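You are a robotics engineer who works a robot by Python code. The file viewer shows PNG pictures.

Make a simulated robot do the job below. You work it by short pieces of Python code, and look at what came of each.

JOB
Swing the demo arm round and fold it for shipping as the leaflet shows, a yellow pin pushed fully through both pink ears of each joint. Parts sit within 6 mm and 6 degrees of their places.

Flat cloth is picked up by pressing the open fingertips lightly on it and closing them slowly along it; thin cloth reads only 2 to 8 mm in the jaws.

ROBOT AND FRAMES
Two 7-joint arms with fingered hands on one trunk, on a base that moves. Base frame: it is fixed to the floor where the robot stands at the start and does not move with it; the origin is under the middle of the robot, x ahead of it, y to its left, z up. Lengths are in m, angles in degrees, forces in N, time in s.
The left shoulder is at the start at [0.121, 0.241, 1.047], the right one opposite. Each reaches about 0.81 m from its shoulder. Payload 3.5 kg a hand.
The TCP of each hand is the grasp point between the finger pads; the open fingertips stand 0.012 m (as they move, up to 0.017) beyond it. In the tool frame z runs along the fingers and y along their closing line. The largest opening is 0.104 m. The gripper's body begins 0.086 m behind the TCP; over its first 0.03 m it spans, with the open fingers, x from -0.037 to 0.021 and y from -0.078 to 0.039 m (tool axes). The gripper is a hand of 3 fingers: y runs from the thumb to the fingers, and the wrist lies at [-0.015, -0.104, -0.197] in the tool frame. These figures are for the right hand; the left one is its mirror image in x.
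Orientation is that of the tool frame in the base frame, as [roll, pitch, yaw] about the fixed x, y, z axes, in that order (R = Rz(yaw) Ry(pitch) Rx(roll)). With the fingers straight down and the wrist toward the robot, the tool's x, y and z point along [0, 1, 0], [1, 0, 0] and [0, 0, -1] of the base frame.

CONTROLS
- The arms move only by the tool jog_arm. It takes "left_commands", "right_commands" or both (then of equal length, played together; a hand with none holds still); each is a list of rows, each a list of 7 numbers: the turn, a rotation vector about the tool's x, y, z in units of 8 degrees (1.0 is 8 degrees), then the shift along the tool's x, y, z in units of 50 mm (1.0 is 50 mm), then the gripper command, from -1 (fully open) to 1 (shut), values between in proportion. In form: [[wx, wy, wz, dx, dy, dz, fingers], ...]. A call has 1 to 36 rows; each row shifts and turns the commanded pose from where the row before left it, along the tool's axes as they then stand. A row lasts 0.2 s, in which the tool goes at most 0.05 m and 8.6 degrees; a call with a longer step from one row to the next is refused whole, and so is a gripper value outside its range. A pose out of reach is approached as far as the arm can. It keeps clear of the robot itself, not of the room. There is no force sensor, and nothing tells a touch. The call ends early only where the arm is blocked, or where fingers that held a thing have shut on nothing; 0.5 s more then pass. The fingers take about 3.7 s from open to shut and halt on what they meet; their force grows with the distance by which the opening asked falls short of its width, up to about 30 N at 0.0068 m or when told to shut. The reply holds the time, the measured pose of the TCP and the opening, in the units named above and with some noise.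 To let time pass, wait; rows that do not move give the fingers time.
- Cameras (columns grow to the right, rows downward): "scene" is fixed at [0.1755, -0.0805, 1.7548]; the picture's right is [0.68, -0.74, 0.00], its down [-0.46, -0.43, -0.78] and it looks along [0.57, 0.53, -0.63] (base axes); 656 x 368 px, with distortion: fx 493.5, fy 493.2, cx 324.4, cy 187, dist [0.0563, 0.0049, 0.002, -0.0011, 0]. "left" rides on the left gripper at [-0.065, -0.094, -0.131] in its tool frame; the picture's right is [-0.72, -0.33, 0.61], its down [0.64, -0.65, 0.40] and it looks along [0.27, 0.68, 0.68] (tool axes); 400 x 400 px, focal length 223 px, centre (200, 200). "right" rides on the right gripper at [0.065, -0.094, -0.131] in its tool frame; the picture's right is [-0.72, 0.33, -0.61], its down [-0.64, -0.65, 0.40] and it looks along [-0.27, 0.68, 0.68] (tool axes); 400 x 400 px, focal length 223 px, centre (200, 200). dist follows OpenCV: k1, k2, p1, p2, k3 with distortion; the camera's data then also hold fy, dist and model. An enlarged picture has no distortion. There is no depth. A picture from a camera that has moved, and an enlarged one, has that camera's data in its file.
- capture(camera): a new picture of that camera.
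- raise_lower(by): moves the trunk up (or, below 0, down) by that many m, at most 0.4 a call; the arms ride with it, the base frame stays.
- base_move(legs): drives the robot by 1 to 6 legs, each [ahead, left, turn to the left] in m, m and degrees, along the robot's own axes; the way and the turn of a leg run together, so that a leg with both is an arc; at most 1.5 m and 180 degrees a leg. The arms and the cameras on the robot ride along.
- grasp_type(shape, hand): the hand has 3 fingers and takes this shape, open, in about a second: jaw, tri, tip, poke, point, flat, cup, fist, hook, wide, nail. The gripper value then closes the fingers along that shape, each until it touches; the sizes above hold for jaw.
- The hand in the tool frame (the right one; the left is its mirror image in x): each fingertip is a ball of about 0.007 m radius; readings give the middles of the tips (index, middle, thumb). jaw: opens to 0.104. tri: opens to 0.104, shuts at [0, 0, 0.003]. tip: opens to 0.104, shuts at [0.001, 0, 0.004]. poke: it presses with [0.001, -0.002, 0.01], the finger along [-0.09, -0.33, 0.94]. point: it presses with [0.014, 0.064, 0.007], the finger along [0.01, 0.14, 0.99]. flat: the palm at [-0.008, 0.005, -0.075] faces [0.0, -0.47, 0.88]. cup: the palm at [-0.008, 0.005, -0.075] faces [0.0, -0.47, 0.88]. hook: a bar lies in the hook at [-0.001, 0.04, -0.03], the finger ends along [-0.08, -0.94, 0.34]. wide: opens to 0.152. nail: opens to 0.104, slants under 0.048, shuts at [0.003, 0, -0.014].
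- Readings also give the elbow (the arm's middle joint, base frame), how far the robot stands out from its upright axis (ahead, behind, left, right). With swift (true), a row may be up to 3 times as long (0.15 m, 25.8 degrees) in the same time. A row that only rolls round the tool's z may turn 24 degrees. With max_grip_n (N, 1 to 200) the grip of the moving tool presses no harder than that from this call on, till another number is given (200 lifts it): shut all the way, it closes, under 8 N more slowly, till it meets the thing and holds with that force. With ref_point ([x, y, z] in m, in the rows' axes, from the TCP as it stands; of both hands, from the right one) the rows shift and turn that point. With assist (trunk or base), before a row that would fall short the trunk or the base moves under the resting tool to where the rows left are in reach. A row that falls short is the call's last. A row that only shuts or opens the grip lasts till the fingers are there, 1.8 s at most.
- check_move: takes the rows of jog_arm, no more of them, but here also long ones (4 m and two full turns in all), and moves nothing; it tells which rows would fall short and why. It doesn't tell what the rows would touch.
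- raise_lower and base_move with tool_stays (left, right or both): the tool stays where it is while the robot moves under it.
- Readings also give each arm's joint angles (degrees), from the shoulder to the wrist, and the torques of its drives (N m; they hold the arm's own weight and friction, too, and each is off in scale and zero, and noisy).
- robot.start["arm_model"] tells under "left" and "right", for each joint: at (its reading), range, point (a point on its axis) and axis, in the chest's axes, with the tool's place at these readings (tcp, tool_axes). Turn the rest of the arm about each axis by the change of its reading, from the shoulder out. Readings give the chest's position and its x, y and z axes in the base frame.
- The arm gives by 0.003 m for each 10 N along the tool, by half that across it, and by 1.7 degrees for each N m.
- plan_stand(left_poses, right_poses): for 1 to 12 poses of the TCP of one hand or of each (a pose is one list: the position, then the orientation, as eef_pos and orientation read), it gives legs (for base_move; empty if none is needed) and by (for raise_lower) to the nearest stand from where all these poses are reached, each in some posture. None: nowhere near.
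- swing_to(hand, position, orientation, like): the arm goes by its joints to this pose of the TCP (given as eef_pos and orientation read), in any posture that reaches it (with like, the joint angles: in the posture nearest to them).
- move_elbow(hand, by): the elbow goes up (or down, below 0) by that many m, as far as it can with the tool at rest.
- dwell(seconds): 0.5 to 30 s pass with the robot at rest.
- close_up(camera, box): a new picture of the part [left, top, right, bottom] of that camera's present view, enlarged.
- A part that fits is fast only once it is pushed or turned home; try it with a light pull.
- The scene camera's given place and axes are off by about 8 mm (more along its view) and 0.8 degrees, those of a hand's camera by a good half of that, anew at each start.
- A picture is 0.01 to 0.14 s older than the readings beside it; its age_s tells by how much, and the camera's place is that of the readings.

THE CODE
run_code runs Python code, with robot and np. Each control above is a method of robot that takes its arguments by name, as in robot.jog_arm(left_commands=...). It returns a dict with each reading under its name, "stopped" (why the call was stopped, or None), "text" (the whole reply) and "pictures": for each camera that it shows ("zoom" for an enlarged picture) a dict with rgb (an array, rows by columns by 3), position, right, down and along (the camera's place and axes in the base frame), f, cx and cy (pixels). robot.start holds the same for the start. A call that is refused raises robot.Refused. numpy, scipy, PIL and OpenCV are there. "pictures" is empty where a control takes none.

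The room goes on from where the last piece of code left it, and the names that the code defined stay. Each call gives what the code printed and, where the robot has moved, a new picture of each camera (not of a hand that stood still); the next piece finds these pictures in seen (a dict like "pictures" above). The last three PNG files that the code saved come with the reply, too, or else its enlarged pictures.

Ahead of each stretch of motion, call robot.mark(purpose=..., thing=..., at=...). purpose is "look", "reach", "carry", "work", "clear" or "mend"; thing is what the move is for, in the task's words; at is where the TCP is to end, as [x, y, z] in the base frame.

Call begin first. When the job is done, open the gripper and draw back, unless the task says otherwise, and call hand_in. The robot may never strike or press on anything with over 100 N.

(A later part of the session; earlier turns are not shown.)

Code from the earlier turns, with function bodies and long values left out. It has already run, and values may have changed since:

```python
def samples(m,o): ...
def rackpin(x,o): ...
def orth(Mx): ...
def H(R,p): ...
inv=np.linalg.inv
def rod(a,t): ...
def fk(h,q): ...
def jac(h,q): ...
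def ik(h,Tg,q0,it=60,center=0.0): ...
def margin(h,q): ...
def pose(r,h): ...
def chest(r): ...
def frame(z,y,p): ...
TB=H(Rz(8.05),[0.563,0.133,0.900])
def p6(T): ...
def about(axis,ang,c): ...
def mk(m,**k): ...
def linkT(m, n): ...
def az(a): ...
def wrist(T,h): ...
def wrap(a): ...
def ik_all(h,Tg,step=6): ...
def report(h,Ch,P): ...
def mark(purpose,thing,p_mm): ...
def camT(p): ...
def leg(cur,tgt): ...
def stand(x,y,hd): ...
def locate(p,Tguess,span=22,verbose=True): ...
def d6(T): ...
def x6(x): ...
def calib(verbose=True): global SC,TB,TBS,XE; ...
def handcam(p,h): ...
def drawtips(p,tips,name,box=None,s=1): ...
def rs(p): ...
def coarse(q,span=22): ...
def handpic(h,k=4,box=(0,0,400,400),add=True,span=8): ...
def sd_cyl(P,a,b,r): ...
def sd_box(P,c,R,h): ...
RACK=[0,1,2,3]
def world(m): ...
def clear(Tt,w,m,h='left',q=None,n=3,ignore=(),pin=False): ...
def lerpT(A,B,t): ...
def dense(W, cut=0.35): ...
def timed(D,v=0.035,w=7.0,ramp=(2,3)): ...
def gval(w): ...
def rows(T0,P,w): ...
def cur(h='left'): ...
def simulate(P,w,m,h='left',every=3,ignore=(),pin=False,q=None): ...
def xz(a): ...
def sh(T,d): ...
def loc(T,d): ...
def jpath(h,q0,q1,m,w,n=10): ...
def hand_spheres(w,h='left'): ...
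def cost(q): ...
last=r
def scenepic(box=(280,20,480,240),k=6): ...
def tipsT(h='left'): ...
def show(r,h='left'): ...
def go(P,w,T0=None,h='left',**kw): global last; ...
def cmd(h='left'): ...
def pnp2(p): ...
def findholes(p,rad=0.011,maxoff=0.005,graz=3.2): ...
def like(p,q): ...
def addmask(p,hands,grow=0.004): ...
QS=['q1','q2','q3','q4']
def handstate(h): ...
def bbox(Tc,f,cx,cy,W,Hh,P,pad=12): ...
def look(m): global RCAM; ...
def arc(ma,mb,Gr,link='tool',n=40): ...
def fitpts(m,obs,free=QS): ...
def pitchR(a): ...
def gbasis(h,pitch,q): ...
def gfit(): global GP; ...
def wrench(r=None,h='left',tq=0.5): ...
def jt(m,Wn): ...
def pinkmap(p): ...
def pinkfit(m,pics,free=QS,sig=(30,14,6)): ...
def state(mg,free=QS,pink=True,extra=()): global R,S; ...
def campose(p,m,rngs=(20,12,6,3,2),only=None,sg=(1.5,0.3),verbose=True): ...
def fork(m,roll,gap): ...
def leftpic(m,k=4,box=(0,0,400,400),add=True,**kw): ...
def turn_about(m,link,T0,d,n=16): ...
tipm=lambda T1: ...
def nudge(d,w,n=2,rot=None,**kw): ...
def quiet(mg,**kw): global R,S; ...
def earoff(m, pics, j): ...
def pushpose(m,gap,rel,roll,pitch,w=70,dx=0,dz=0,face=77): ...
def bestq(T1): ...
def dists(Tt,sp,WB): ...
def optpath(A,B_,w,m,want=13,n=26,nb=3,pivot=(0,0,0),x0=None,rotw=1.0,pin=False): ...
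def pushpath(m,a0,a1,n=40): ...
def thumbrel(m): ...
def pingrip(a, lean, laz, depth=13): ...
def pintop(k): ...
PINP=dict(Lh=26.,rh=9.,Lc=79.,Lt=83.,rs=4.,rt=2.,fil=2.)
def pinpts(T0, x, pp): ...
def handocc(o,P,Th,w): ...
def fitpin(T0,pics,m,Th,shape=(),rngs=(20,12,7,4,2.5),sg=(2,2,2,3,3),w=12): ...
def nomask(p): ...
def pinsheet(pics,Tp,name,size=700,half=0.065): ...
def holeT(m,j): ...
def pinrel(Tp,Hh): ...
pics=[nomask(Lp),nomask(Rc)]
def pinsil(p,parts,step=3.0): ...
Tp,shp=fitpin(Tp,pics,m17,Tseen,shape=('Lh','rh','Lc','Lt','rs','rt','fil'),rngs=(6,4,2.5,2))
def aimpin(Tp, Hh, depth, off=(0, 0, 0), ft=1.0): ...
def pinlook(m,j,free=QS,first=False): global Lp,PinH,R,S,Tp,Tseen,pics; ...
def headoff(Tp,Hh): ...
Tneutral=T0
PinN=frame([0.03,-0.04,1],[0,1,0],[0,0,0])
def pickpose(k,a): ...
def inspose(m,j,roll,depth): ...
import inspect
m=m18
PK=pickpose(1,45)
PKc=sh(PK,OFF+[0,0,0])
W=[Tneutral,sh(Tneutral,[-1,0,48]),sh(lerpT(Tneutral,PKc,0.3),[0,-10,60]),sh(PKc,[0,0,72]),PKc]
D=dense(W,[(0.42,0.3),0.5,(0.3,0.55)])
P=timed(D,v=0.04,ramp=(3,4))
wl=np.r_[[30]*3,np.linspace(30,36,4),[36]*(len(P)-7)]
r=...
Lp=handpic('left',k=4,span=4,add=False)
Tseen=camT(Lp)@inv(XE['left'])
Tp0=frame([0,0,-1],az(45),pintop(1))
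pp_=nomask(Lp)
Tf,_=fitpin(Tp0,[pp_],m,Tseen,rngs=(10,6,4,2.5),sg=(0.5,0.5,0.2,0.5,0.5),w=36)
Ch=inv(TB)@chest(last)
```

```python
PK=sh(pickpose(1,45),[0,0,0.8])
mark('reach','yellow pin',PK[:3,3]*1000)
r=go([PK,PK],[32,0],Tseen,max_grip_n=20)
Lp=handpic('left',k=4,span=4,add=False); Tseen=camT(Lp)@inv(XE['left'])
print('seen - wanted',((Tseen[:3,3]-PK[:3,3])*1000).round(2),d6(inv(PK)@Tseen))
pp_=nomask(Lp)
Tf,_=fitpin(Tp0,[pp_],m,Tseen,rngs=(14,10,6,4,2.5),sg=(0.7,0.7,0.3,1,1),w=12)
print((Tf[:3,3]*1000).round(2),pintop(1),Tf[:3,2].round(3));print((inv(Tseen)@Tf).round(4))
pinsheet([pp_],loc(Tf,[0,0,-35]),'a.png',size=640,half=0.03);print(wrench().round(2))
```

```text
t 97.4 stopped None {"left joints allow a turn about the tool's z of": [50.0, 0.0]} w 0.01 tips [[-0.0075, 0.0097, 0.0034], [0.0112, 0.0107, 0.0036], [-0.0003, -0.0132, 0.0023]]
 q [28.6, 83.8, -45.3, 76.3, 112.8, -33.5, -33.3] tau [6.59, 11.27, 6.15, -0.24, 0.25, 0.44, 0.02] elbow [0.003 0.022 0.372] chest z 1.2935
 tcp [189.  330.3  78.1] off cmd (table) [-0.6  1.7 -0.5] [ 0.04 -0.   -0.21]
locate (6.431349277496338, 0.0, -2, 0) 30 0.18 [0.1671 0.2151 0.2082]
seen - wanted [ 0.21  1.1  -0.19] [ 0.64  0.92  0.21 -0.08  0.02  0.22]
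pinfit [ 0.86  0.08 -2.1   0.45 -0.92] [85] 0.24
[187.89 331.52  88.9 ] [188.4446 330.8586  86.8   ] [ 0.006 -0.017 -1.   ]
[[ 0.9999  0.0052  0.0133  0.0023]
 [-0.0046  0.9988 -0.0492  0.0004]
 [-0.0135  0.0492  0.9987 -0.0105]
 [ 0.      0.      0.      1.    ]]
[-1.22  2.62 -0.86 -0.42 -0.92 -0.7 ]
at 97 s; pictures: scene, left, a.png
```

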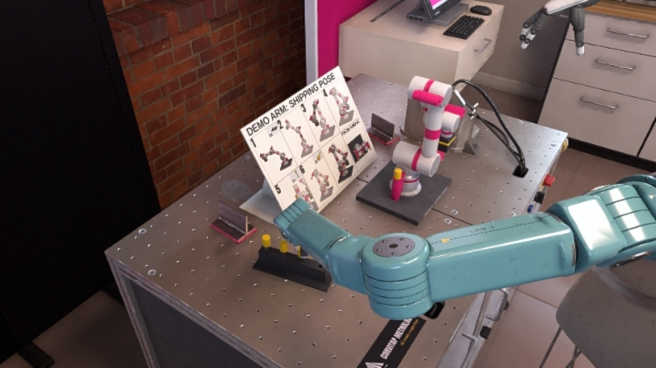

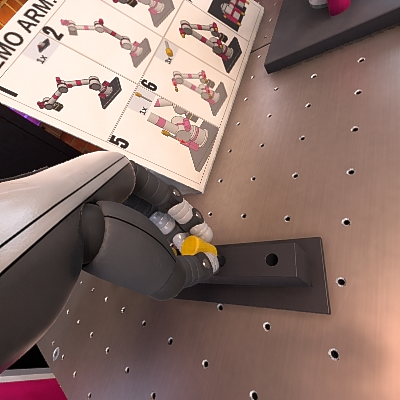

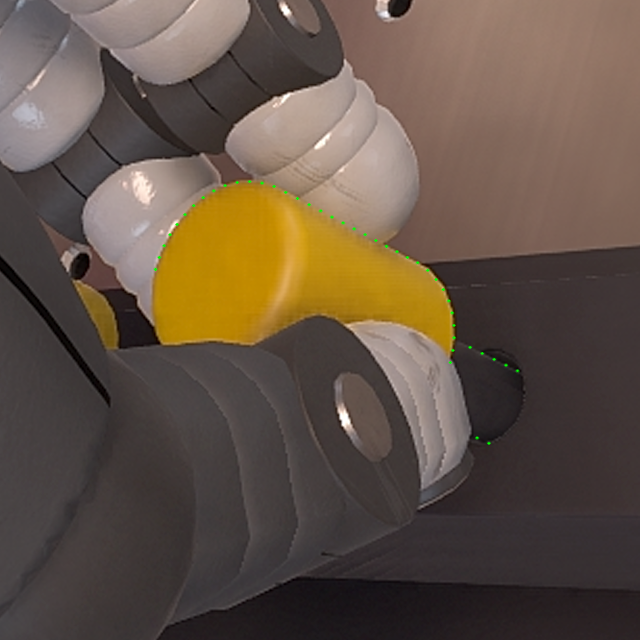

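```python
RACK.remove(1)
C0=cmd()
def carry(C0,Hv,mid_off=(0,-30,20),fm=0.55,back=35,up=115):
    L=[sh(C0,[0,0,z]) for z in (6,19,35,52)]
    Hb=sh(Hv,[0,-back,0])
    W=[L[-1],sh(C0,[0,0,up]),sh(lerpT(sh(C0,[0,0,up]),Hb,fm),mid_off),Hb,Hv]
    D=dense(W,[(0.8,0.3),0.5,(0.4,0.7)])
    return L+timed(D,v=0.04,w=7.5,ramp=(1,4))
for ro in (-15,-30,-45,-60):
    Hv=inspose(m,'E',ro,-14)
    P=carry(C0,Hv,back=12);print('roll',ro,len(P))
    q=simulate(P,10,m,every=4,pin=True)
    P2=P+[inspose(m,'E',ro,d) for d in (10,35,60)]
    q=simulate(P2[-3:],10,m,every=4,pin=False,q=q)
    print(robot.check_move(left_commands=rows(C0,P2,0))['text'])
print(robot.start['arm_model']['left']['joints'] if 'joints' in robot.start['arm_model']['left'] else robot.start['arm_model']['left'])
```

```text
roll -15 22
0 [190. 329.  85.] [ 29  85 -45  78 112 -33 -32] e0.0 el [0.   0.02 0.38] [(-15.2, 'rack', 'PIN'), (10.7, 'table', 'PIN')]
4 [190. 328. 150.] [ 32  91 -42  83 111 -40 -26] e0.0 el [-0.01  0.01  0.41] [(31.1, 'rack', 'PIN'), (35.2, 'pin2', 'PIN')]
8 [275. 261. 235.] [ 30 103 -34 120  67 -38  13] e0.0 el [-0.02 -0.01  0.47] [(132.0, 'rack', 'PIN'), (140.1, 'pin2', 'PIN')]
12 [375. 188. 280.] [ 38  72 -26 144  34 -82   6] e0.0 el [0.04 0.05 0.34] [(119.2, 'eE0', 'middle1'), (128.9, 'weE0', 'middle1')]
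16 [475. 133. 312.] [  57   44  -54  144    6 -103  -16] e19.2 el [0.18 0.08 0.28] [(70.1, 'eE0', 'middletip'), (75.6, 'weE0', 'middle2')]
20 [545. 107. 330.] [  64   34  -69  140   -6 -102  -29] e0.0 el [0.24 0.09 0.29] [(18.4, 'eE0', 'PIN'), (18.4, 'weE0', 'PIN')]
21 [547. 113. 331.] [  64   34  -68  140   -6 -100  -30] e0.0 el [0.24 0.09 0.29] [(13.0, 'eE0', 'PIN'), (13.0, 'weE0', 'PIN')]
0 [547. 137. 331.] [ 64  38 -67 137  -4 -94 -30] e0.0 el [0.22 0.09 0.29] [(50.1, 'hE0', 'middletip'), (52.0, 'eE0', 'thumbtip')]
2 [547. 187. 331.] [ 64  43 -64 131   0 -83 -30] e0.0 el [0.19 0.09 0.3 ] [(2.1, 'weE0', 'middletip'), (2.3, 'eE0', 'thumbtip')]
left hand would fall short: row 14, 15, 16 (row 14: joint 4 at its end (1 is at the shoulder); short by 0.022 m and 5.0 degrees; another posture of the arm reaches the last pose; with assist the robot looks for a place from which the rows are in reach)
left fingertips at the last pose, as now bent (base frame): [[1.096, 0.398, 1.201], [1.102, 0.399, 1.218], [1.076, 0.394, 1.214]]
roll -30 23
0 [190. 329.  85.] [ 29  85 -45  78 112 -33 -32] e0.0 el [0.   0.02 0.38] [(-15.2, 'rack', 'PIN'), (10.7, 'table', 'PIN')]
4 [190. 328. 150.] [ 32  91 -42  83 111 -40 -26] e0.0 el [-0.01  0.01  0.41] [(31.1, 'rack', 'PIN'), (35.2, 'pin2', 'PIN')]
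8 [271. 264. 233.] [ 32 100 -33 117  72 -43   5] e0.0 el [-0.02 -0.01  0.45] [(127.2, 'rack', 'PIN'), (134.0, 'pin2', 'PIN')]
12 [363. 195. 275.] [ 41  71 -26 139  43 -85  -1] e0.0 el [0.04 0.05 0.34] [(123.5, 'eE0', 'middle1'), (133.7, 'weE0', 'middle1')]
16 [456. 142. 307.] [  62   46  -52  144   21 -107  -18] e1.6 el [0.17 0.09 0.31] [(74.3, 'eE0', 'middle2'), (80.2, 'weE0', 'middle2')]
20 [535. 109. 328.] [  73   33  -70  139   10 -110  -33] e0.0 el [0.26 0.1  0.32] [(18.1, 'eE0', 'PIN'), (20.9, 'weE0', 'PIN')]
22 [546. 113. 331.] [  74   33  -72  137    9 -107  -35] e0.0 el [0.26 0.1  0.33] [(13.0, 'eE0', 'PIN'), (13.0, 'weE0', 'PIN')]
0 [546. 137. 331.] [  74   36  -71  134   11 -102  -36] e0.0 el [0.24 0.1  0.33] [(49.9, 'hE0', 'middletip'), (52.0, 'eE0', 'thumbtip')]
2 [546. 187. 331.] [ 74  42 -69 128  13 -90 -39] e0.0 el [0.21 0.1  0.34] [(1.7, 'hE0', 'middletip'), (2.1, 'weE0', 'middletip')]
every row is in reach
left fingertips at the last pose, as now bent (base frame): [[1.093, 0.397, 1.2], [1.103, 0.399, 1.215], [1.077, 0.394, 1.217]]
roll -45 24
0 [190. 329.  85.] [ 29  85 -45  78 112 -33 -32] e0.0 el [0.   0.02 0.38] [(-15.2, 'rack', 'PIN'), (10.7, 'table', 'PIN')]
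4 [190. 328. 150.] [ 32  91 -42  83 111 -40 -26] e0.0 el [-0.01  0.01  0.41] [(31.2, 'rack', 'PIN'), (35.2, 'pin2', 'PIN')]
8 [267. 267. 231.] [ 34  97 -32 114  76 -49  -2] e0.0 el [-0.02  0.    0.44] [(123.2, 'rack', 'PIN'), (128.9, 'pin2', 'PIN')]
12 [353. 202. 272.] [ 46  71 -28 135  50 -88  -7] e0.0 el [0.05 0.05 0.34] [(125.4, 'eE0', 'middle1'), (135.8, 'weE0', 'middle1')]
16 [440. 150. 303.] [  67   47  -52  140   33 -111  -21] e0.0 el [0.17 0.1  0.33] [(77.5, 'eE0', 'middle1'), (83.2, 'weE0', 'middle1')]
20 [522. 113. 325.] [  80   32  -72  135   25 -115  -34] e0.0 el [0.26 0.1  0.36] [(25.2, 'eE0', 'PIN'), (31.3, 'weE0', 'PIN')]
23 [546. 113. 332.] [  84   30  -78  132   25 -112  -39] e0.0 el [0.28 0.1  0.37] [(13.0, 'eE0', 'PIN'), (13.0, 'weE0', 'PIN')]
0 [546. 137. 332.] [  85   34  -78  130   25 -107  -40] e0.0 el [0.26 0.11 0.38] [(49.8, 'hE0', 'middletip'), (52.0, 'eE0', 'thumbtip')]
2 [546. 187. 332.] [ 85  39 -77 124  25 -96 -45] e0.0 el [0.23 0.11 0.38] [(1.2, 'hE0', 'middletip'), (2.1, 'weE0', 'middletip')]
every row is in reach
left fingertips at the last pose, as now bent (base frame): [[1.09, 0.397, 1.199], [1.103, 0.399, 1.211], [1.078, 0.394, 1.22]]
roll -60 25
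0 [190. 329.  85.] [ 29  85 -45  78 112 -33 -32] e0.0 el [0.   0.02 0.38] [(-15.2, 'rack', 'PIN'), (10.7, 'table', 'PIN')]
4 [190. 328. 150.] [ 32  91 -42  83 111 -40 -26] e0.0 el [-0.01  0.01  0.41] [(31.3, 'rack', 'PIN'), (35.2, 'pin2', 'PIN')]
8 [263. 270. 230.] [ 36  93 -31 112  78 -55  -7] e0.0 el [-0.01  0.01  0.43] [(119.8, 'rack', 'PIN'), (124.7, 'pin2', 'PIN')]
12 [345. 208. 268.] [ 51  69 -31 130  55 -92 -12] e0.0 el [0.06 0.06 0.35] [(127.6, 'eE0', 'middle1'), (137.7, 'weE0', 'middle1')]
16 [426. 157. 299.] [  71   48  -52  135   43 -113  -23] e0.0 el [0.17 0.1  0.34] [(82.1, 'eE0', 'middle1'), (88.4, 'weE0', 'middle1')]
20 [507. 119. 322.] [  91   33  -80  131   42 -115  -31] e0.2 el [0.27 0.11 0.4 ] [(42.1, 'eE0', 'PIN'), (49.3, 'weE0', 'PIN')]
24 [546. 113. 332.] [  98   27  -88  126   42 -111  -39] e0.0 el [0.3  0.1  0.43] [(13.0, 'eE0', 'PIN'), (13.1, 'weE0', 'PIN')]
0 [546. 137. 332.] [  99   30  -89  124   41 -107  -41] e0.0 el [0.28 0.11 0.44] [(49.8, 'hE0', 'middletip'), (52.0, 'eE0', 'thumbtip')]
2 [546. 187. 332.] [100  35 -91 119  40 -98 -48] e0.0 el [0.25 0.11 0.44] [(1.5, 'hE0', 'middletip'), (2.1, 'weE0', 'middletip')]
every row is in reach
left fingertips at the last pose, as now bent (base frame): [[1.086, 0.396, 1.199], [1.102, 0.399, 1.207], [1.081, 0.395, 1.223]]
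{'at': array([ -59.35,   79.37,  144.33,  119.33,  110.76, -115.17,   25.36]), 'range': array([[ -66.,  170.],
       [ -23.,  147.],
       [-147.,  147.],
       [   2.,  144.],
       [-164.,  164.],
       [-115.,  115.],
       [-172.,  172.]]), 'point': array([[ 0.02  ,  0.1735,  0.    ],
       [ 0.02  ,  0.2405,  0.    ],
       [ 0.0056,  0.3294, -0.0085],
       [-0.0256,  0.54  ,  0.0001],
       [-0.0154,  0.5316,  0.0928],
       [ 0.0123,  0.4582,  0.2651],
       [ 0.0564,  0.4582,  0.2323]]), 'axis': array([[ 0.    , -1.    ,  0.    ],
       [ 0.5098,  0.    , -0.8603],
       [ 0.1587, -0.9828,  0.0941],
       [ 0.9842,  0.1499, -0.0945],
       [-0.1464,  0.3877, -0.9101],
       [-0.2555, -0.9036, -0.3438],
       [-0.8027,  0.    ,  0.5964]]), 'slides': array([0., 0., 0., 0., 0., 0., 0.]), 'tcp': array([0.1681, 0.4431, 0.1053]), 'tool_axes': array([[ 0.    ,  1.    ,  0.    ],
       [ 0.9594,  0.    ,  0.2821],
       [ 0.2821,  0.    , -0.9594]])}
at 97 s; pictures: scene
```

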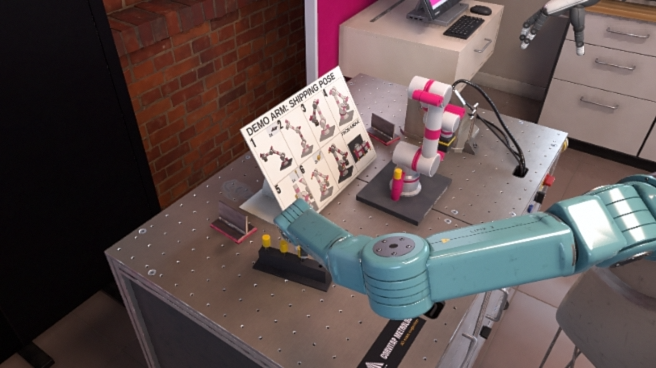

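```python
def carry(C0,Hv,mid_off=(0,-30,20),fm=0.55,fr=0.45,back=(0,-15,0),up=115):
    L=[sh(C0,[0,0,z]) for z in (6,19,35,52)]
    Hb=sh(Hv,back);U=sh(C0,[0,0,up])
    Md=H(lerpT(U,Hb,fr)[:3,:3],lerpT(U,Hb,fm)[:3,3])
    W=[L[-1],U,sh(Md,mid_off),Hb,Hv]
    D=dense(W,[(0.8,0.3),0.5,(0.3,0.7)])
    return L+timed(D,v=0.04,w=7.5,ramp=(1,4))
Hv=inspose(m,'E',-28,-15)
P=carry(C0,Hv,mid_off=(0,-25,10),fr=0.38,back=(0,-14,0));print(len(P))
q=simulate(P,10,m,every=1,pin=True)
P2=P+[inspose(m,'E',-28,d) for d in (10,35,60)]
print(robot.check_move(left_commands=rows(C0,P2,0))['text'])
```

```text
24
0 [190. 329.  85.] [ 29  85 -45  78 112 -33 -32] e0.0 el [0.   0.02 0.38] [(-15.2, 'rack', 'PIN'), (10.7, 'table', 'PIN')]
1 [190. 329.  98.] [ 29  86 -45  79 112 -34 -31] e0.0 el [-0.    0.02  0.38] [(-14.6, 'rack', 'PIN'), (16.9, 'pin2', 'middletip')]
2 [190. 329. 114.] [ 30  88 -44  80 112 -36 -29] e0.0 el [-0.    0.02  0.39] [(-5.3, 'rack', 'PIN'), (25.8, 'pin2', 'middletip')]
3 [190. 329. 131.] [ 31  89 -43  81 111 -38 -28] e0.0 el [-0.01  0.02  0.4 ] [(11.7, 'rack', 'PIN'), (34.8, 'pin2', 'PIN')]
4 [190. 328. 150.] [ 32  91 -42  83 111 -40 -26] e0.0 el [-0.01  0.01  0.41] [(30.7, 'rack', 'PIN'), (35.2, 'pin2', 'PIN')]
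5 [202. 319. 184.] [ 33  94 -40  89 106 -41 -20] e0.0 el [-0.02  0.01  0.43] [(52.6, 'pin2', 'PIN'), (65.0, 'rack', 'PIN')]
6 [225. 301. 207.] [ 33  98 -38  99  97 -40 -11] e0.0 el [-0.02 -0.    0.44] [(84.2, 'pin2', 'PIN'), (89.5, 'rack', 'PIN')]
7 [253. 279. 221.] [ 33  99 -35 109  86 -41   0] e0.0 el [-0.02 -0.    0.45] [(109.5, 'rack', 'PIN'), (115.9, 'pin2', 'PIN')]
8 [282. 257. 234.] [ 32  98 -31 117  74 -46   9] e0.0 el [-0.02 -0.    0.45] [(130.5, 'rack', 'PIN'), (148.2, 'pin2', 'PIN')]
9 [310. 235. 246.] [ 33  93 -26 125  65 -56  13] e0.0 el [-0.01  0.01  0.43] [(155.7, 'rack', 'PIN'), (176.8, 'table', 'PIN')]
10 [339. 215. 258.] [ 36  82 -23 131  57 -70  12] e0.0 el [0.01 0.03 0.38] [(147.1, 'eE0', 'palm'), (157.1, 'eE1', 'palm')]
11 [364. 197. 268.] [ 42  72 -25 135  50 -83   9] e0.0 el [0.04 0.05 0.35] [(124.5, 'eE0', 'palm'), (134.4, 'weE0', 'palm')]
12 [388. 182. 278.] [ 49  65 -31 138  44 -92   6] e0.0 el [0.07 0.06 0.33] [(104.4, 'eE0', 'middle1'), (114.3, 'weE0', 'middle1')]
13 [409. 168. 286.] [ 54  58 -37 141  38 -98   2] e0.0 el [0.11 0.08 0.32] [(87.9, 'eE0', 'middle1'), (96.6, 'weE0', 'middle1')]
14 [429. 157. 293.] [  59   53  -43  142   33 -103   -1] e0.0 el [0.14 0.09 0.32] [(75.4, 'eE0', 'middle1'), (83.1, 'weE0', 'middle1')]
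15 [448. 147. 299.] [  62   49  -49  142   28 -106   -5] e0.0 el [0.16 0.09 0.32] [(70.5, 'eE0', 'middle1'), (76.7, 'weE0', 'middle1')]
16 [465. 138. 305.] [  66   45  -55  142   24 -108   -9] e0.0 el [0.18 0.1  0.32] [(70.3, 'eE0', 'middle2'), (75.6, 'weE0', 'middle2')]
17 [482. 130. 310.] [  69   42  -60  142   20 -109  -13] e0.0 el [0.2  0.1  0.32] [(68.7, 'eE0', 'middletip'), (73.3, 'weE0', 'middle2')]
18 [499. 121. 316.] [  71   39  -65  141   17 -110  -17] e0.0 el [0.22 0.1  0.33] [(55.5, 'eE0', 'PIN'), (61.7, 'weE0', 'PIN')]
19 [515. 114. 321.] [  74   36  -70  141   14 -110  -21] e0.0 el [0.24 0.1  0.33] [(35.7, 'eE0', 'PIN'), (41.5, 'weE0', 'PIN')]
20 [529. 108. 325.] [  76   35  -73  140   12 -110  -24] e0.0 el [0.25 0.1  0.34] [(24.0, 'eE0', 'PIN'), (28.2, 'weE0', 'PIN')]
21 [539. 105. 329.] [  77   34  -76  139   11 -109  -27] e0.0 el [0.26 0.1  0.34] [(21.0, 'eE0', 'PIN'), (22.4, 'weE0', 'PIN')]
22 [545. 105. 331.] [  78   33  -77  138   10 -108  -29] e0.0 el [0.26 0.1  0.35] [(20.4, 'eE0', 'PIN'), (20.5, 'weE0', 'PIN')]
23 [546. 112. 331.] [  78   34  -77  137   10 -106  -29] e0.0 el [0.25 0.1  0.35] [(14.0, 'eE0', 'PIN'), (14.0, 'weE0', 'PIN')]
every row is in reach
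left fingertips at the last pose, as now bent (base frame): [[1.093, 0.397, 1.2], [1.103, 0.399, 1.215], [1.077, 0.394, 1.217]]
at 97 s; pictures: scene
```

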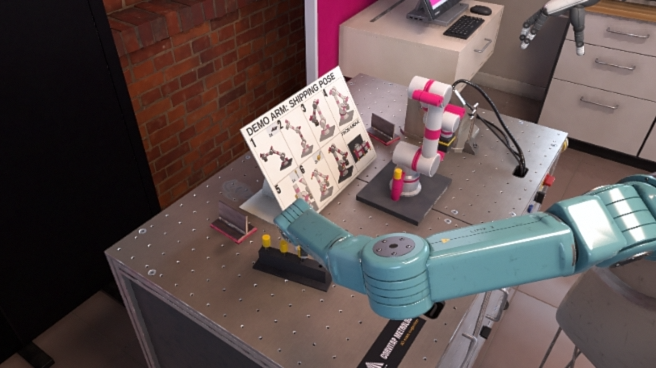

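```python
mark('carry','yellow pin',Hv[:3,3]*1000)
r=go(P+[P[-1]],0,C0,max_grip_n=20)
PinH=PinN.copy()
print(wrench().round(2))
```

```text
t 102.9 stopped None {"left joints allow a turn about the tool's z of": [150.0, -200.0]} w 0.0099 tips [[-0.0061, 0.01, 0.0032], [0.0112, 0.0107, 0.0036], [0.0, -0.0137, 0.0022]]
 q [76.7, 34.8, -75.6, 137.5, 9.5, -104.9, -30.6] tau [10.81, 0.92, 5.39, 0.76, -0.86, 0.13, -0.01] elbow [0.249 0.1   0.336] chest z 1.2934
 tcp [546.  115.4 329.4] off cmd (table) [-0.4  3.6 -1.7] [-0.02 -0.13 -0.2 ]
[-1.21  1.54  1.78 -0.68  0.23 -0.42]
at 103 s; pictures: scene, left
```

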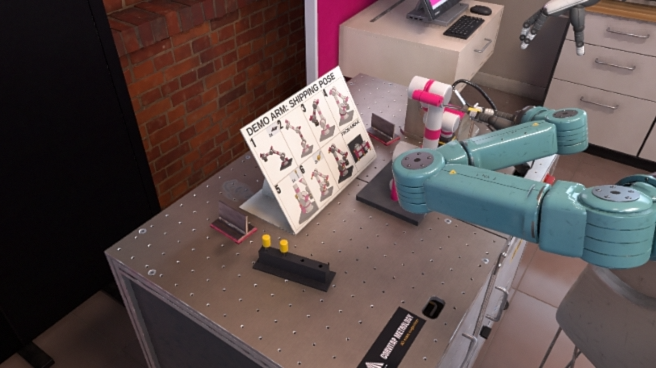

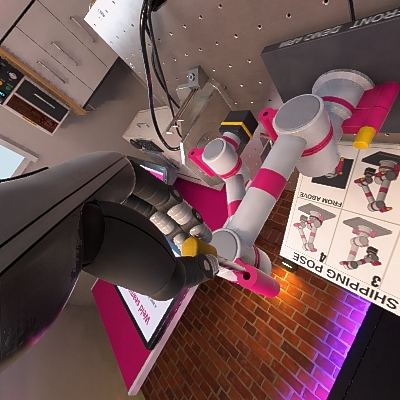

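```python
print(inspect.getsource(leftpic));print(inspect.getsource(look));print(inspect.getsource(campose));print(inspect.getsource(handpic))
m19=pinlook(m,'E',first=True)
print({k:round(float(m19[k]),2) for k in QS}); print(PinH.round(4))
```

```text
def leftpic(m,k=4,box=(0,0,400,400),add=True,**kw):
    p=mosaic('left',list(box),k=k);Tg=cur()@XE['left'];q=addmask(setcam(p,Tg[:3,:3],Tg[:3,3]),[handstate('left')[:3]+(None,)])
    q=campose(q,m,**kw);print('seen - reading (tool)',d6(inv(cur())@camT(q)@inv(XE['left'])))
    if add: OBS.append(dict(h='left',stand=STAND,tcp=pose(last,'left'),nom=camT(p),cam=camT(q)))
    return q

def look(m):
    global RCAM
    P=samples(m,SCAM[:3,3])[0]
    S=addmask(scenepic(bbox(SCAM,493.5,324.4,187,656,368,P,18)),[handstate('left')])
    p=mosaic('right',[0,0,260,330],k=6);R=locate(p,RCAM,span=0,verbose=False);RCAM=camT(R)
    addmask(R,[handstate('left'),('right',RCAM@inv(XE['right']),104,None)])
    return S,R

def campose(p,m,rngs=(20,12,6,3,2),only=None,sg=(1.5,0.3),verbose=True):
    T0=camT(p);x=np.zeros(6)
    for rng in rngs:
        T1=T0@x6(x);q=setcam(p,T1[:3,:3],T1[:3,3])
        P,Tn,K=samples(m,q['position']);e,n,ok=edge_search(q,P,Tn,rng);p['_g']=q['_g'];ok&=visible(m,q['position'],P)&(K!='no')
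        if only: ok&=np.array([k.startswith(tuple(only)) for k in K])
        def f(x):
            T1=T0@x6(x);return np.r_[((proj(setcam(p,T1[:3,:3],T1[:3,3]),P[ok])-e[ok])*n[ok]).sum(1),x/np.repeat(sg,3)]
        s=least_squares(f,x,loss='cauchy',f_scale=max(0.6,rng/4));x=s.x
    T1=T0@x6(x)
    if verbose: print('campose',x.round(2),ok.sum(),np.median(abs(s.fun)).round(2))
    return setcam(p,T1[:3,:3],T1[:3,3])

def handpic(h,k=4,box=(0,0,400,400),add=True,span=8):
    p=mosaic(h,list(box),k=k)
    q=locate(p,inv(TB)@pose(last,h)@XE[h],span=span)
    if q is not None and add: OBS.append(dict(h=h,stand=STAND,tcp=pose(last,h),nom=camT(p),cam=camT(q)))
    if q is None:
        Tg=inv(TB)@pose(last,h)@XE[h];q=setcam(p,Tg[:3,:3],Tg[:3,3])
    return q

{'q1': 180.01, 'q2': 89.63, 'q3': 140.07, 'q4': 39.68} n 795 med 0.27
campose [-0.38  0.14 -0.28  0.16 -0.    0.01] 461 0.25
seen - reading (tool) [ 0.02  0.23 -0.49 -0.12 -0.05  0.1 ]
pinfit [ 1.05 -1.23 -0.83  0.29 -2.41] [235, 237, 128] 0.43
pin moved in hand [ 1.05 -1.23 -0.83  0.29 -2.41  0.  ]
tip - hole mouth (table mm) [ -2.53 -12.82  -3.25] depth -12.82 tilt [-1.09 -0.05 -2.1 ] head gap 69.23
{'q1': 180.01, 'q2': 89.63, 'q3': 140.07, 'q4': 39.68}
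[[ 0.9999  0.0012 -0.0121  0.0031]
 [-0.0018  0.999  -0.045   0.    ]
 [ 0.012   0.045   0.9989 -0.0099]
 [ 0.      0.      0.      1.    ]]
at 103 s; pictures: a.png
```

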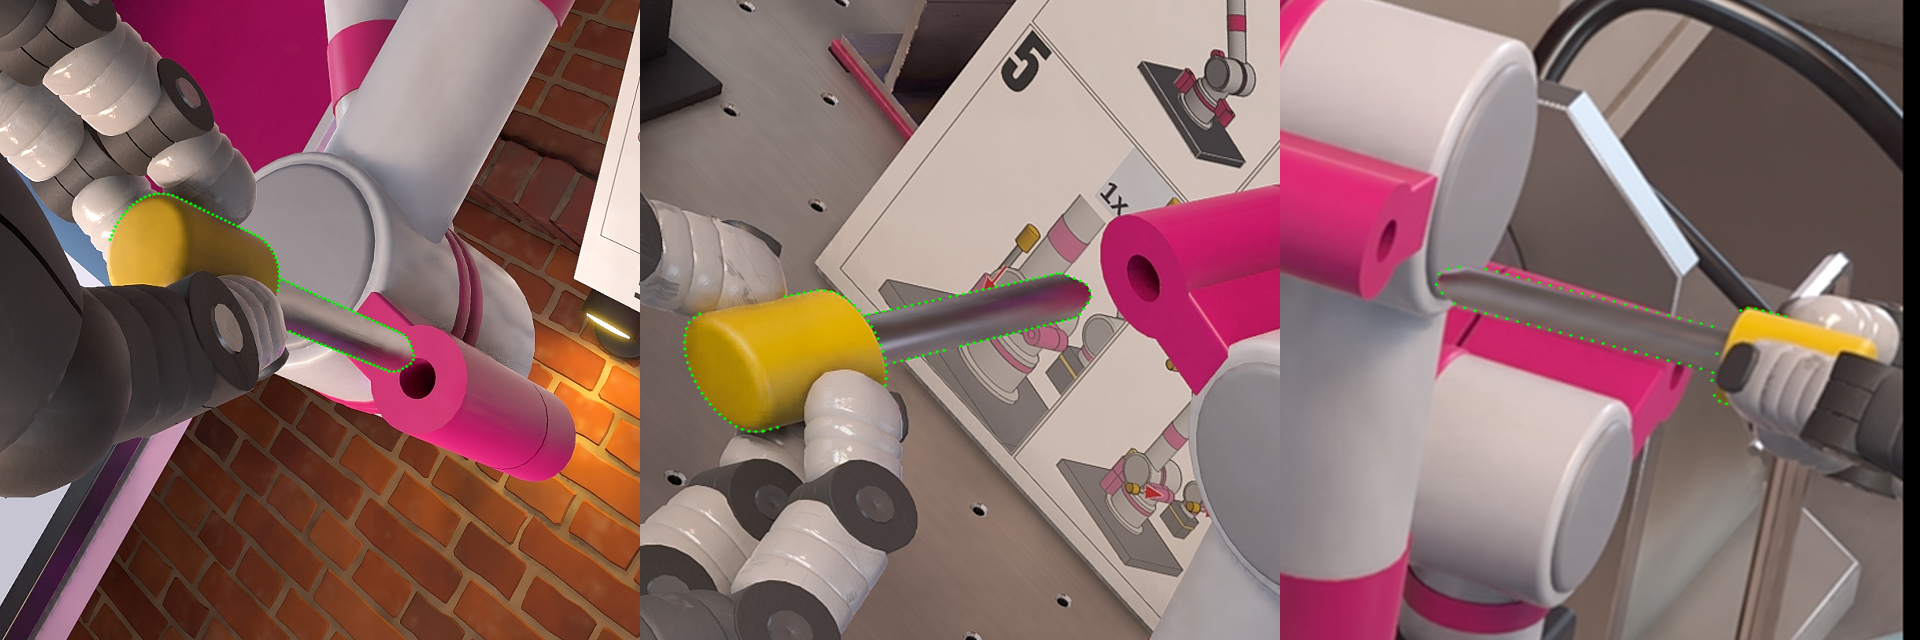

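```python
m=m19;Hh=holeT(m,'E');W0=wrench();C0=cmd()
P=[aimpin(Tp,Hh,d)@C0 for d in (-10,-6,-2,2,6,10,14)]
mark('work','yellow pin',P[-1][:3,3]*1000)
r=go(P,0,C0)
print((wrench()-W0).round(2))
m=pinlook(m,'E');print({k:round(float(m[k]),2) for k in QS},headoff(Tp,holeT(m,'E')).round(2))
```

```text
t 104.7 stopped None {"left joints allow a turn about the tool's z of": [150.0, -220.0]} w 0.0099 tips [[-0.0046, 0.0098, 0.0024], [0.0127, 0.0108, 0.0041], [0.0012, -0.0129, 0.003]]
 q [76.6, 38.9, -75.7, 135.2, 8.7, -97.6, -32.7] tau [11.28, 0.96, 5.73, 0.69, -0.91, 0.37, -0.09] elbow [0.227 0.103 0.342] chest z 1.2934
 tcp [546.7 140.7 330.3] off cmd (table) [-0.8  2.  -1.3] [-0.2   0.12 -0.4 ]
[ 1.14  0.68  0.72 -0.1   0.12 -0.08]
{'q1': 180.03, 'q2': 89.62, 'q3': 140.1, 'q4': 39.76} n 708 med 0.26
campose [-1.57 -0.04  0.62  0.02  0.08 -0.01] 435 0.26
seen - reading (tool) [ 1.06  0.93 -0.41  0.04 -0.07  0.03]
pinfit [ 1.05  0.31 -0.07  0.28 -1.44] [182, 180, 105] 0.26
pin moved in hand [ 1.05  0.31 -0.07  0.28 -1.44  0.  ]
tip - hole mouth (table mm) [ 0.15 12.33 -0.13] depth 12.33 tilt [-0.86 -0.02 -1.26] head gap 44.1
{'q1': 180.03, 'q2': 89.62, 'q3': 140.1, 'q4': 39.76} [1.16 0.   1.35]
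at 105 s; pictures: scene, left, a.png
```

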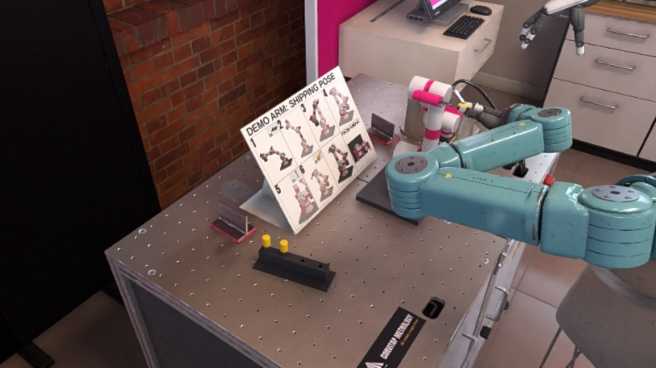

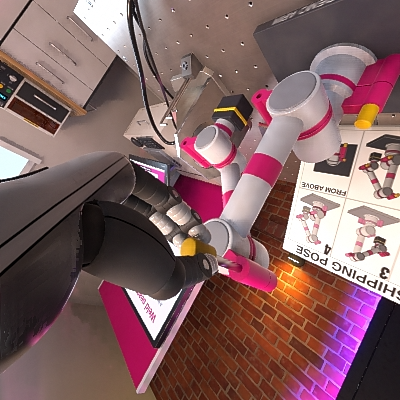

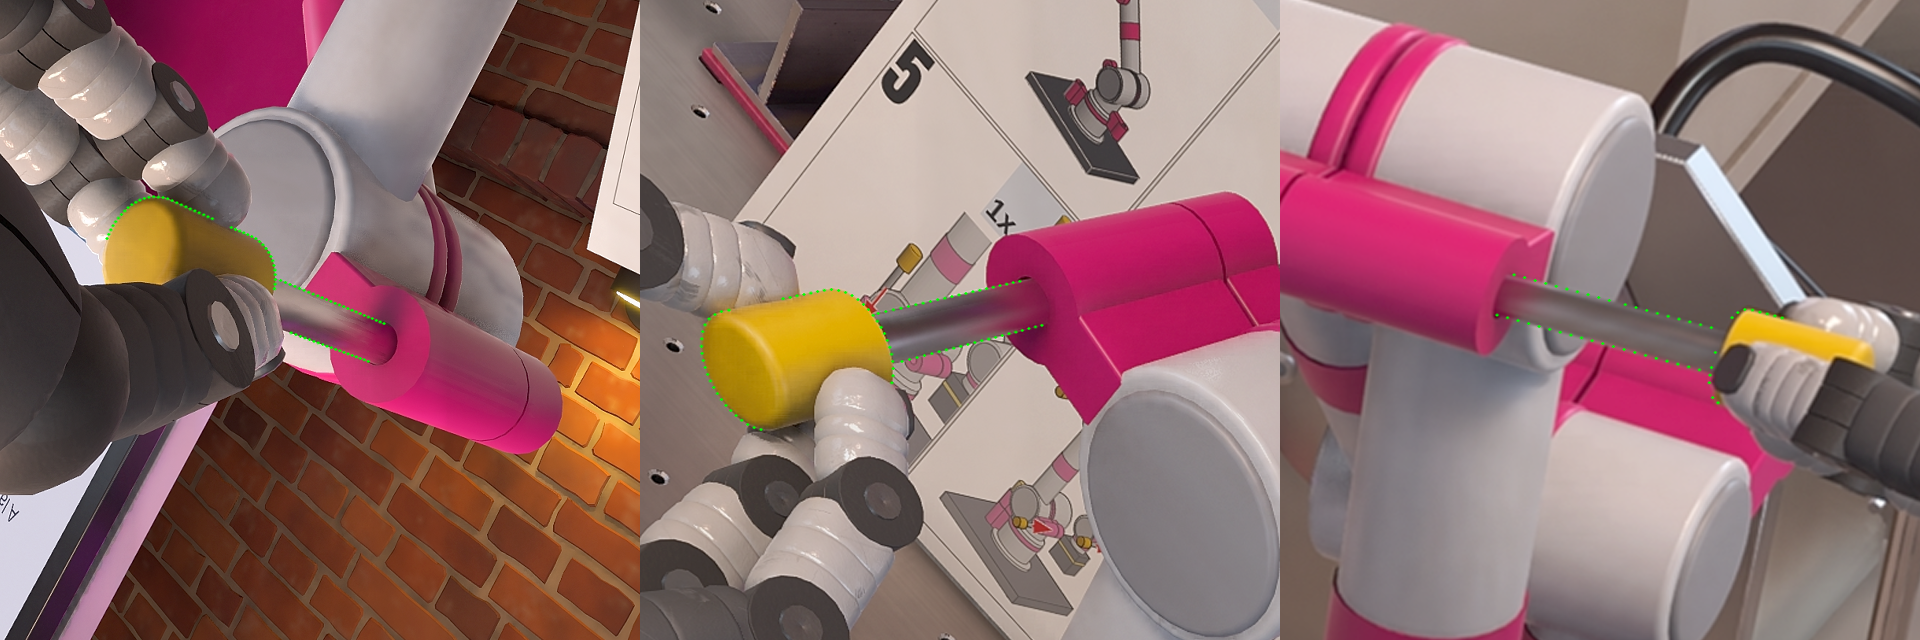

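```python
def pushhome(m,j,extra=4.0,off=(0,0,0)):
    Hh=holeT(m,j);ax=Hh[:3,2];gap=-(((Tp@[0,0,PINP['Lh']/1000,1])[:3]-Hh[:3,3])@ax)*1000
    lat=-headoff(Tp,Hh)*0.8+np.array(off);C0=cmd();tot=gap+extra
    ds=[tot*f for f in (0.1,0.25,0.41,0.56,0.69,0.8,0.89,0.955,1.0)]
    P=[sh(C0,ax*d+lat*min(1,(i+1)/2)) for i,d in enumerate(ds)]
    mark('work','yellow pin',P[-1][:3,3]*1000)
    return go(P,0,C0)
r=pushhome(m,'E')
print((wrench()-W0).round(2))
m=pinlook(m,'E');print({k:round(float(m[k]),2) for k in QS},headoff(Tp,holeT(m,'E')).round(2))
```

```text
t 106.7 stopped None {"left joints allow a turn about the tool's z of": [150.0, -240.0]} w 0.01 tips [[-0.0046, 0.0098, 0.0024], [0.0127, 0.0108, 0.0041], [-0.0004, -0.0131, 0.0025]]
 q [76.3, 44.2, -73.9, 129.4, 10.7, -86.8, -34.9] tau [12.92, 1.92, 7.44, -0.4, -1.75, 0.44, -0.24] elbow [0.2   0.106 0.348] chest z 1.2926
 tcp [545.3 185.8 330. ] off cmd (table) [-1.2 -0.9 -0.5] [-0.24  0.22 -0.38]
[ 2.81  4.68  3.08 -0.05  0.1  -0.07]
{'q1': 180.02, 'q2': 89.63, 'q3': 140.12, 'q4': 39.73} n 615 med 0.25
campose [-0.63 -0.28  1.27  0.03 -0.08 -0.06] 312 0.25
seen - reading (tool) [ 0.69  1.4   0.23 -0.09  0.   -0.05]
pinfit [-0.27  0.13 -0.14  0.18  1.02] [75, 54, 12] 0.22
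pin moved in hand [-0.27  0.13 -0.14  0.18  1.02 -0.  ]
tip - hole mouth (table mm) [-0.38 57.98  0.08] depth 57.98 tilt [-0.42 -0.   -0.33] head gap -1.53
{'q1': 180.02, 'q2': 89.63, 'q3': 140.12, 'q4': 39.73} [0.13 0.   0.46]
at 107 s; pictures: scene, left, a.png
```

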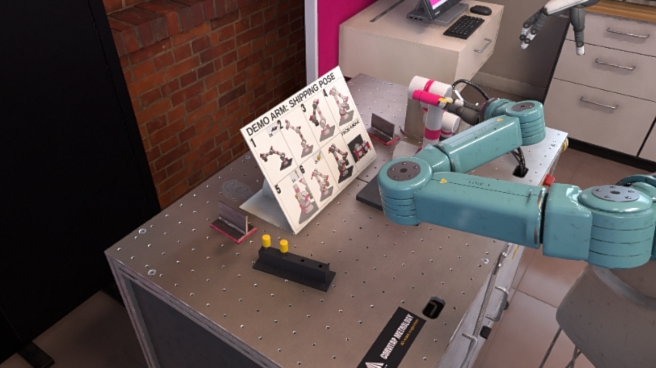

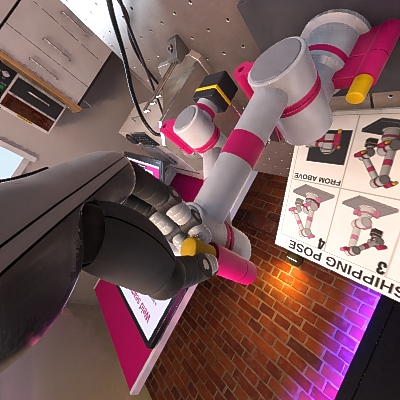

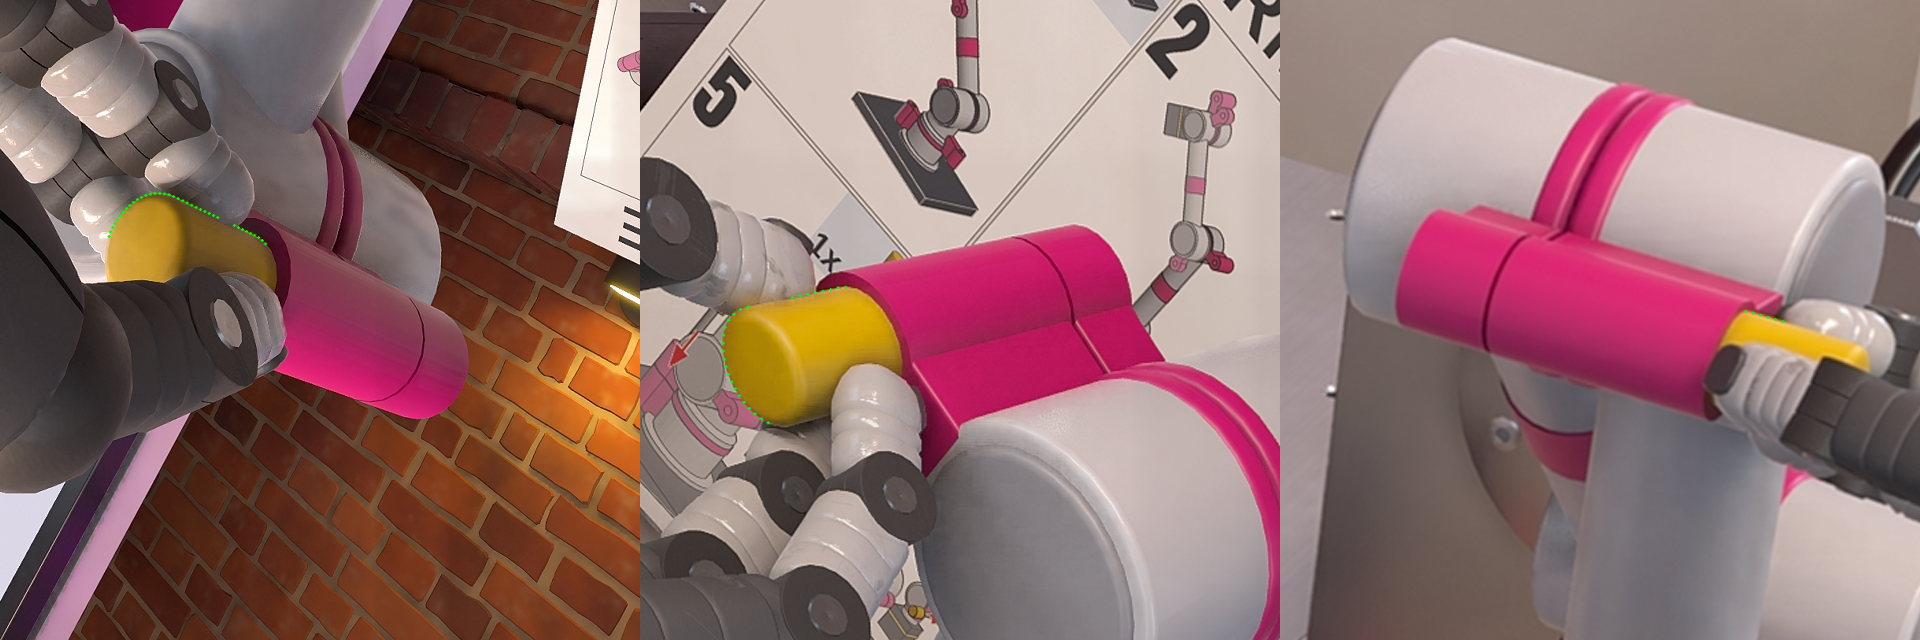

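```python
try: print(earoff(m,pics[:2],'S'))
except Exception as e: print(e)
Tneutral=sh(cmd(),[0,-2.5,0]);Tn_act=cur()
mark('work','yellow pin',sh(cmd(),[3.5,2.5,0])[:3,3]*1000)
r=nudge([3.5,2.5,0.5],0,n=3)
print((wrench()-W0).round(2))
m=pinlook(m,'E');print({k:round(float(m[k]),2) for k in QS},headoff(Tp,holeT(m,'E')).round(2))
```

```text
[89.66, 89.89]
t 107.8 stopped None {"left joints allow a turn about the tool's z of": [150.0, -240.0]} w 0.01 tips [[-0.0057, 0.0081, 0.0031], [0.0118, 0.0102, 0.0026], [0.0001, -0.0143, 0.0032]]
 q [76.3, 43.8, -73.9, 128.8, 10.6, -86.6, -35.0] tau [14.31, 1.29, 7.66, -2.17, -2.22, 0.65, -0.3] elbow [0.2   0.105 0.348] chest z 1.2929
 tcp [548.3 185.1 329.7] off cmd (table) [-1.8 -4.2 -1.3] [-0.24  0.22 -0.38]
[10.21  9.07  3.52  0.    0.35  0.81]
{'q1': 180.03, 'q2': 89.66, 'q3': 140.15, 'q4': 39.75} n 615 med 0.25
campose [ 0.77  1.06  0.89  0.06 -0.02 -0.06] 312 0.24
seen - reading (tool) [ 0.27 -0.19  1.44 -0.07 -0.05 -0.01]
pinfit [-0.62 -0.66 -0.56  0.32 -0.14] [82, 62, 13] 0.24
pin moved in hand [-0.62 -0.66 -0.56  0.32 -0.14 -0.  ]
tip - hole mouth (table mm) [-0.51 57.97 -0.11] depth 57.97 tilt [-0.8  -0.01 -0.33] head gap -1.52
{'q1': 180.03, 'q2': 89.66, 'q3': 140.15, 'q4': 39.75} [0.45 0.   0.28]
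at 108 s; pictures: scene, a.png
```

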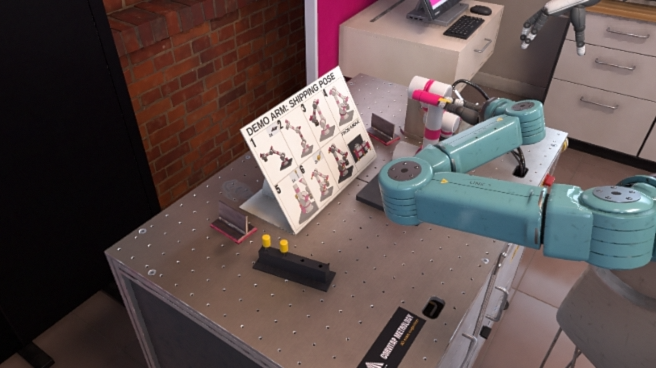

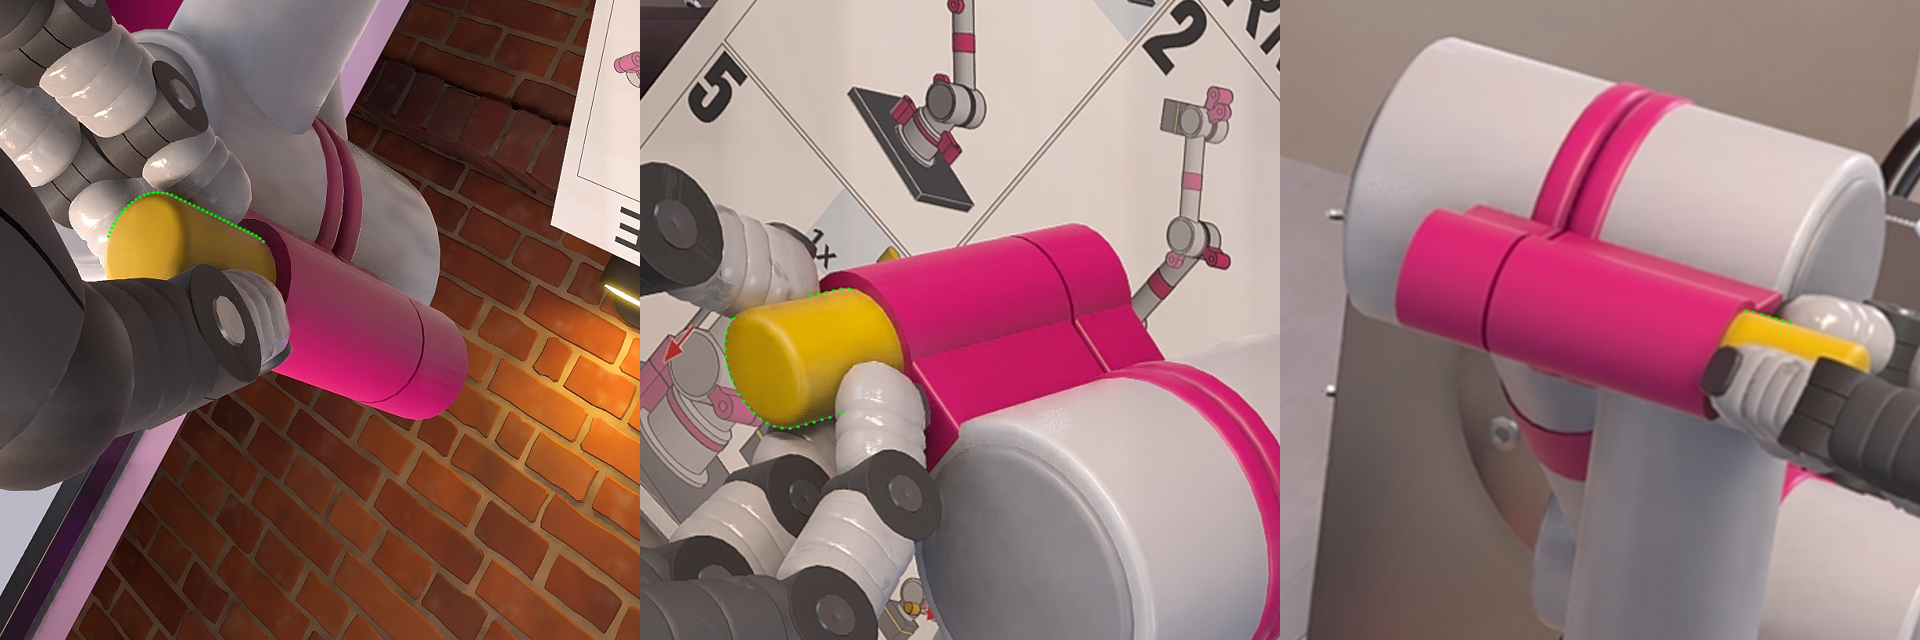

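```python
mark('work','demo arm',sh(cmd(),[1.7,0,0.4])[:3,3]*1000)
r=nudge([1.7,0,0.4],0,n=2)
print((wrench()-W0).round(2))
m=pinlook(m,'E');print({k:round(float(m[k]),2) for k in QS},headoff(Tp,holeT(m,'E')).round(2));print(earoff(m,pics[:2],'S'))
```

```text
t 108.4 stopped None {"left joints allow a turn about the tool's z of": [150.0, -240.0]} w 0.01 tips [[-0.0055, 0.0086, 0.0033], [0.0118, 0.0102, 0.0026], [0.0001, -0.0143, 0.0032]]
 q [76.4, 43.5, -74.0, 128.5, 10.5, -86.7, -35.1] tau [13.9, 1.19, 7.45, -1.95, -2.0, 0.78, -0.29] elbow [0.203 0.105 0.344] chest z 1.293
 tcp [550.  185.5 330.1] off cmd (table) [-1.7 -3.8 -1.3] [-0.2   0.12 -0.4 ]
[ 9.82  8.84  2.94 -0.06  0.33  0.6 ]
{'q1': 180.03, 'q2': 90.03, 'q3': 140.16, 'q4': 39.8} n 617 med 0.25
campose [ 0.48  1.01  0.45  0.12  0.1  -0.02] 307 0.23
seen - reading (tool) [-0.02 -0.34  1.11 -0.03 -0.12  0.1 ]
pinfit [ 0.01 -0.16 -0.07 -0.02 -0.04] [82, 62, 13] 0.23
pin moved in hand [ 0.01 -0.16 -0.07 -0.02 -0.04  0.  ]
tip - hole mouth (table mm) [-0.59 57.93 -0.18] depth 57.93 tilt [-0.86 -0.01 -0.37] head gap -1.48
{'q1': 180.03, 'q2': 90.03, 'q3': 140.16, 'q4': 39.8} [0.44 0.   0.25]
[90.13, 90.17]
at 108 s; pictures: scene, a.png
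```

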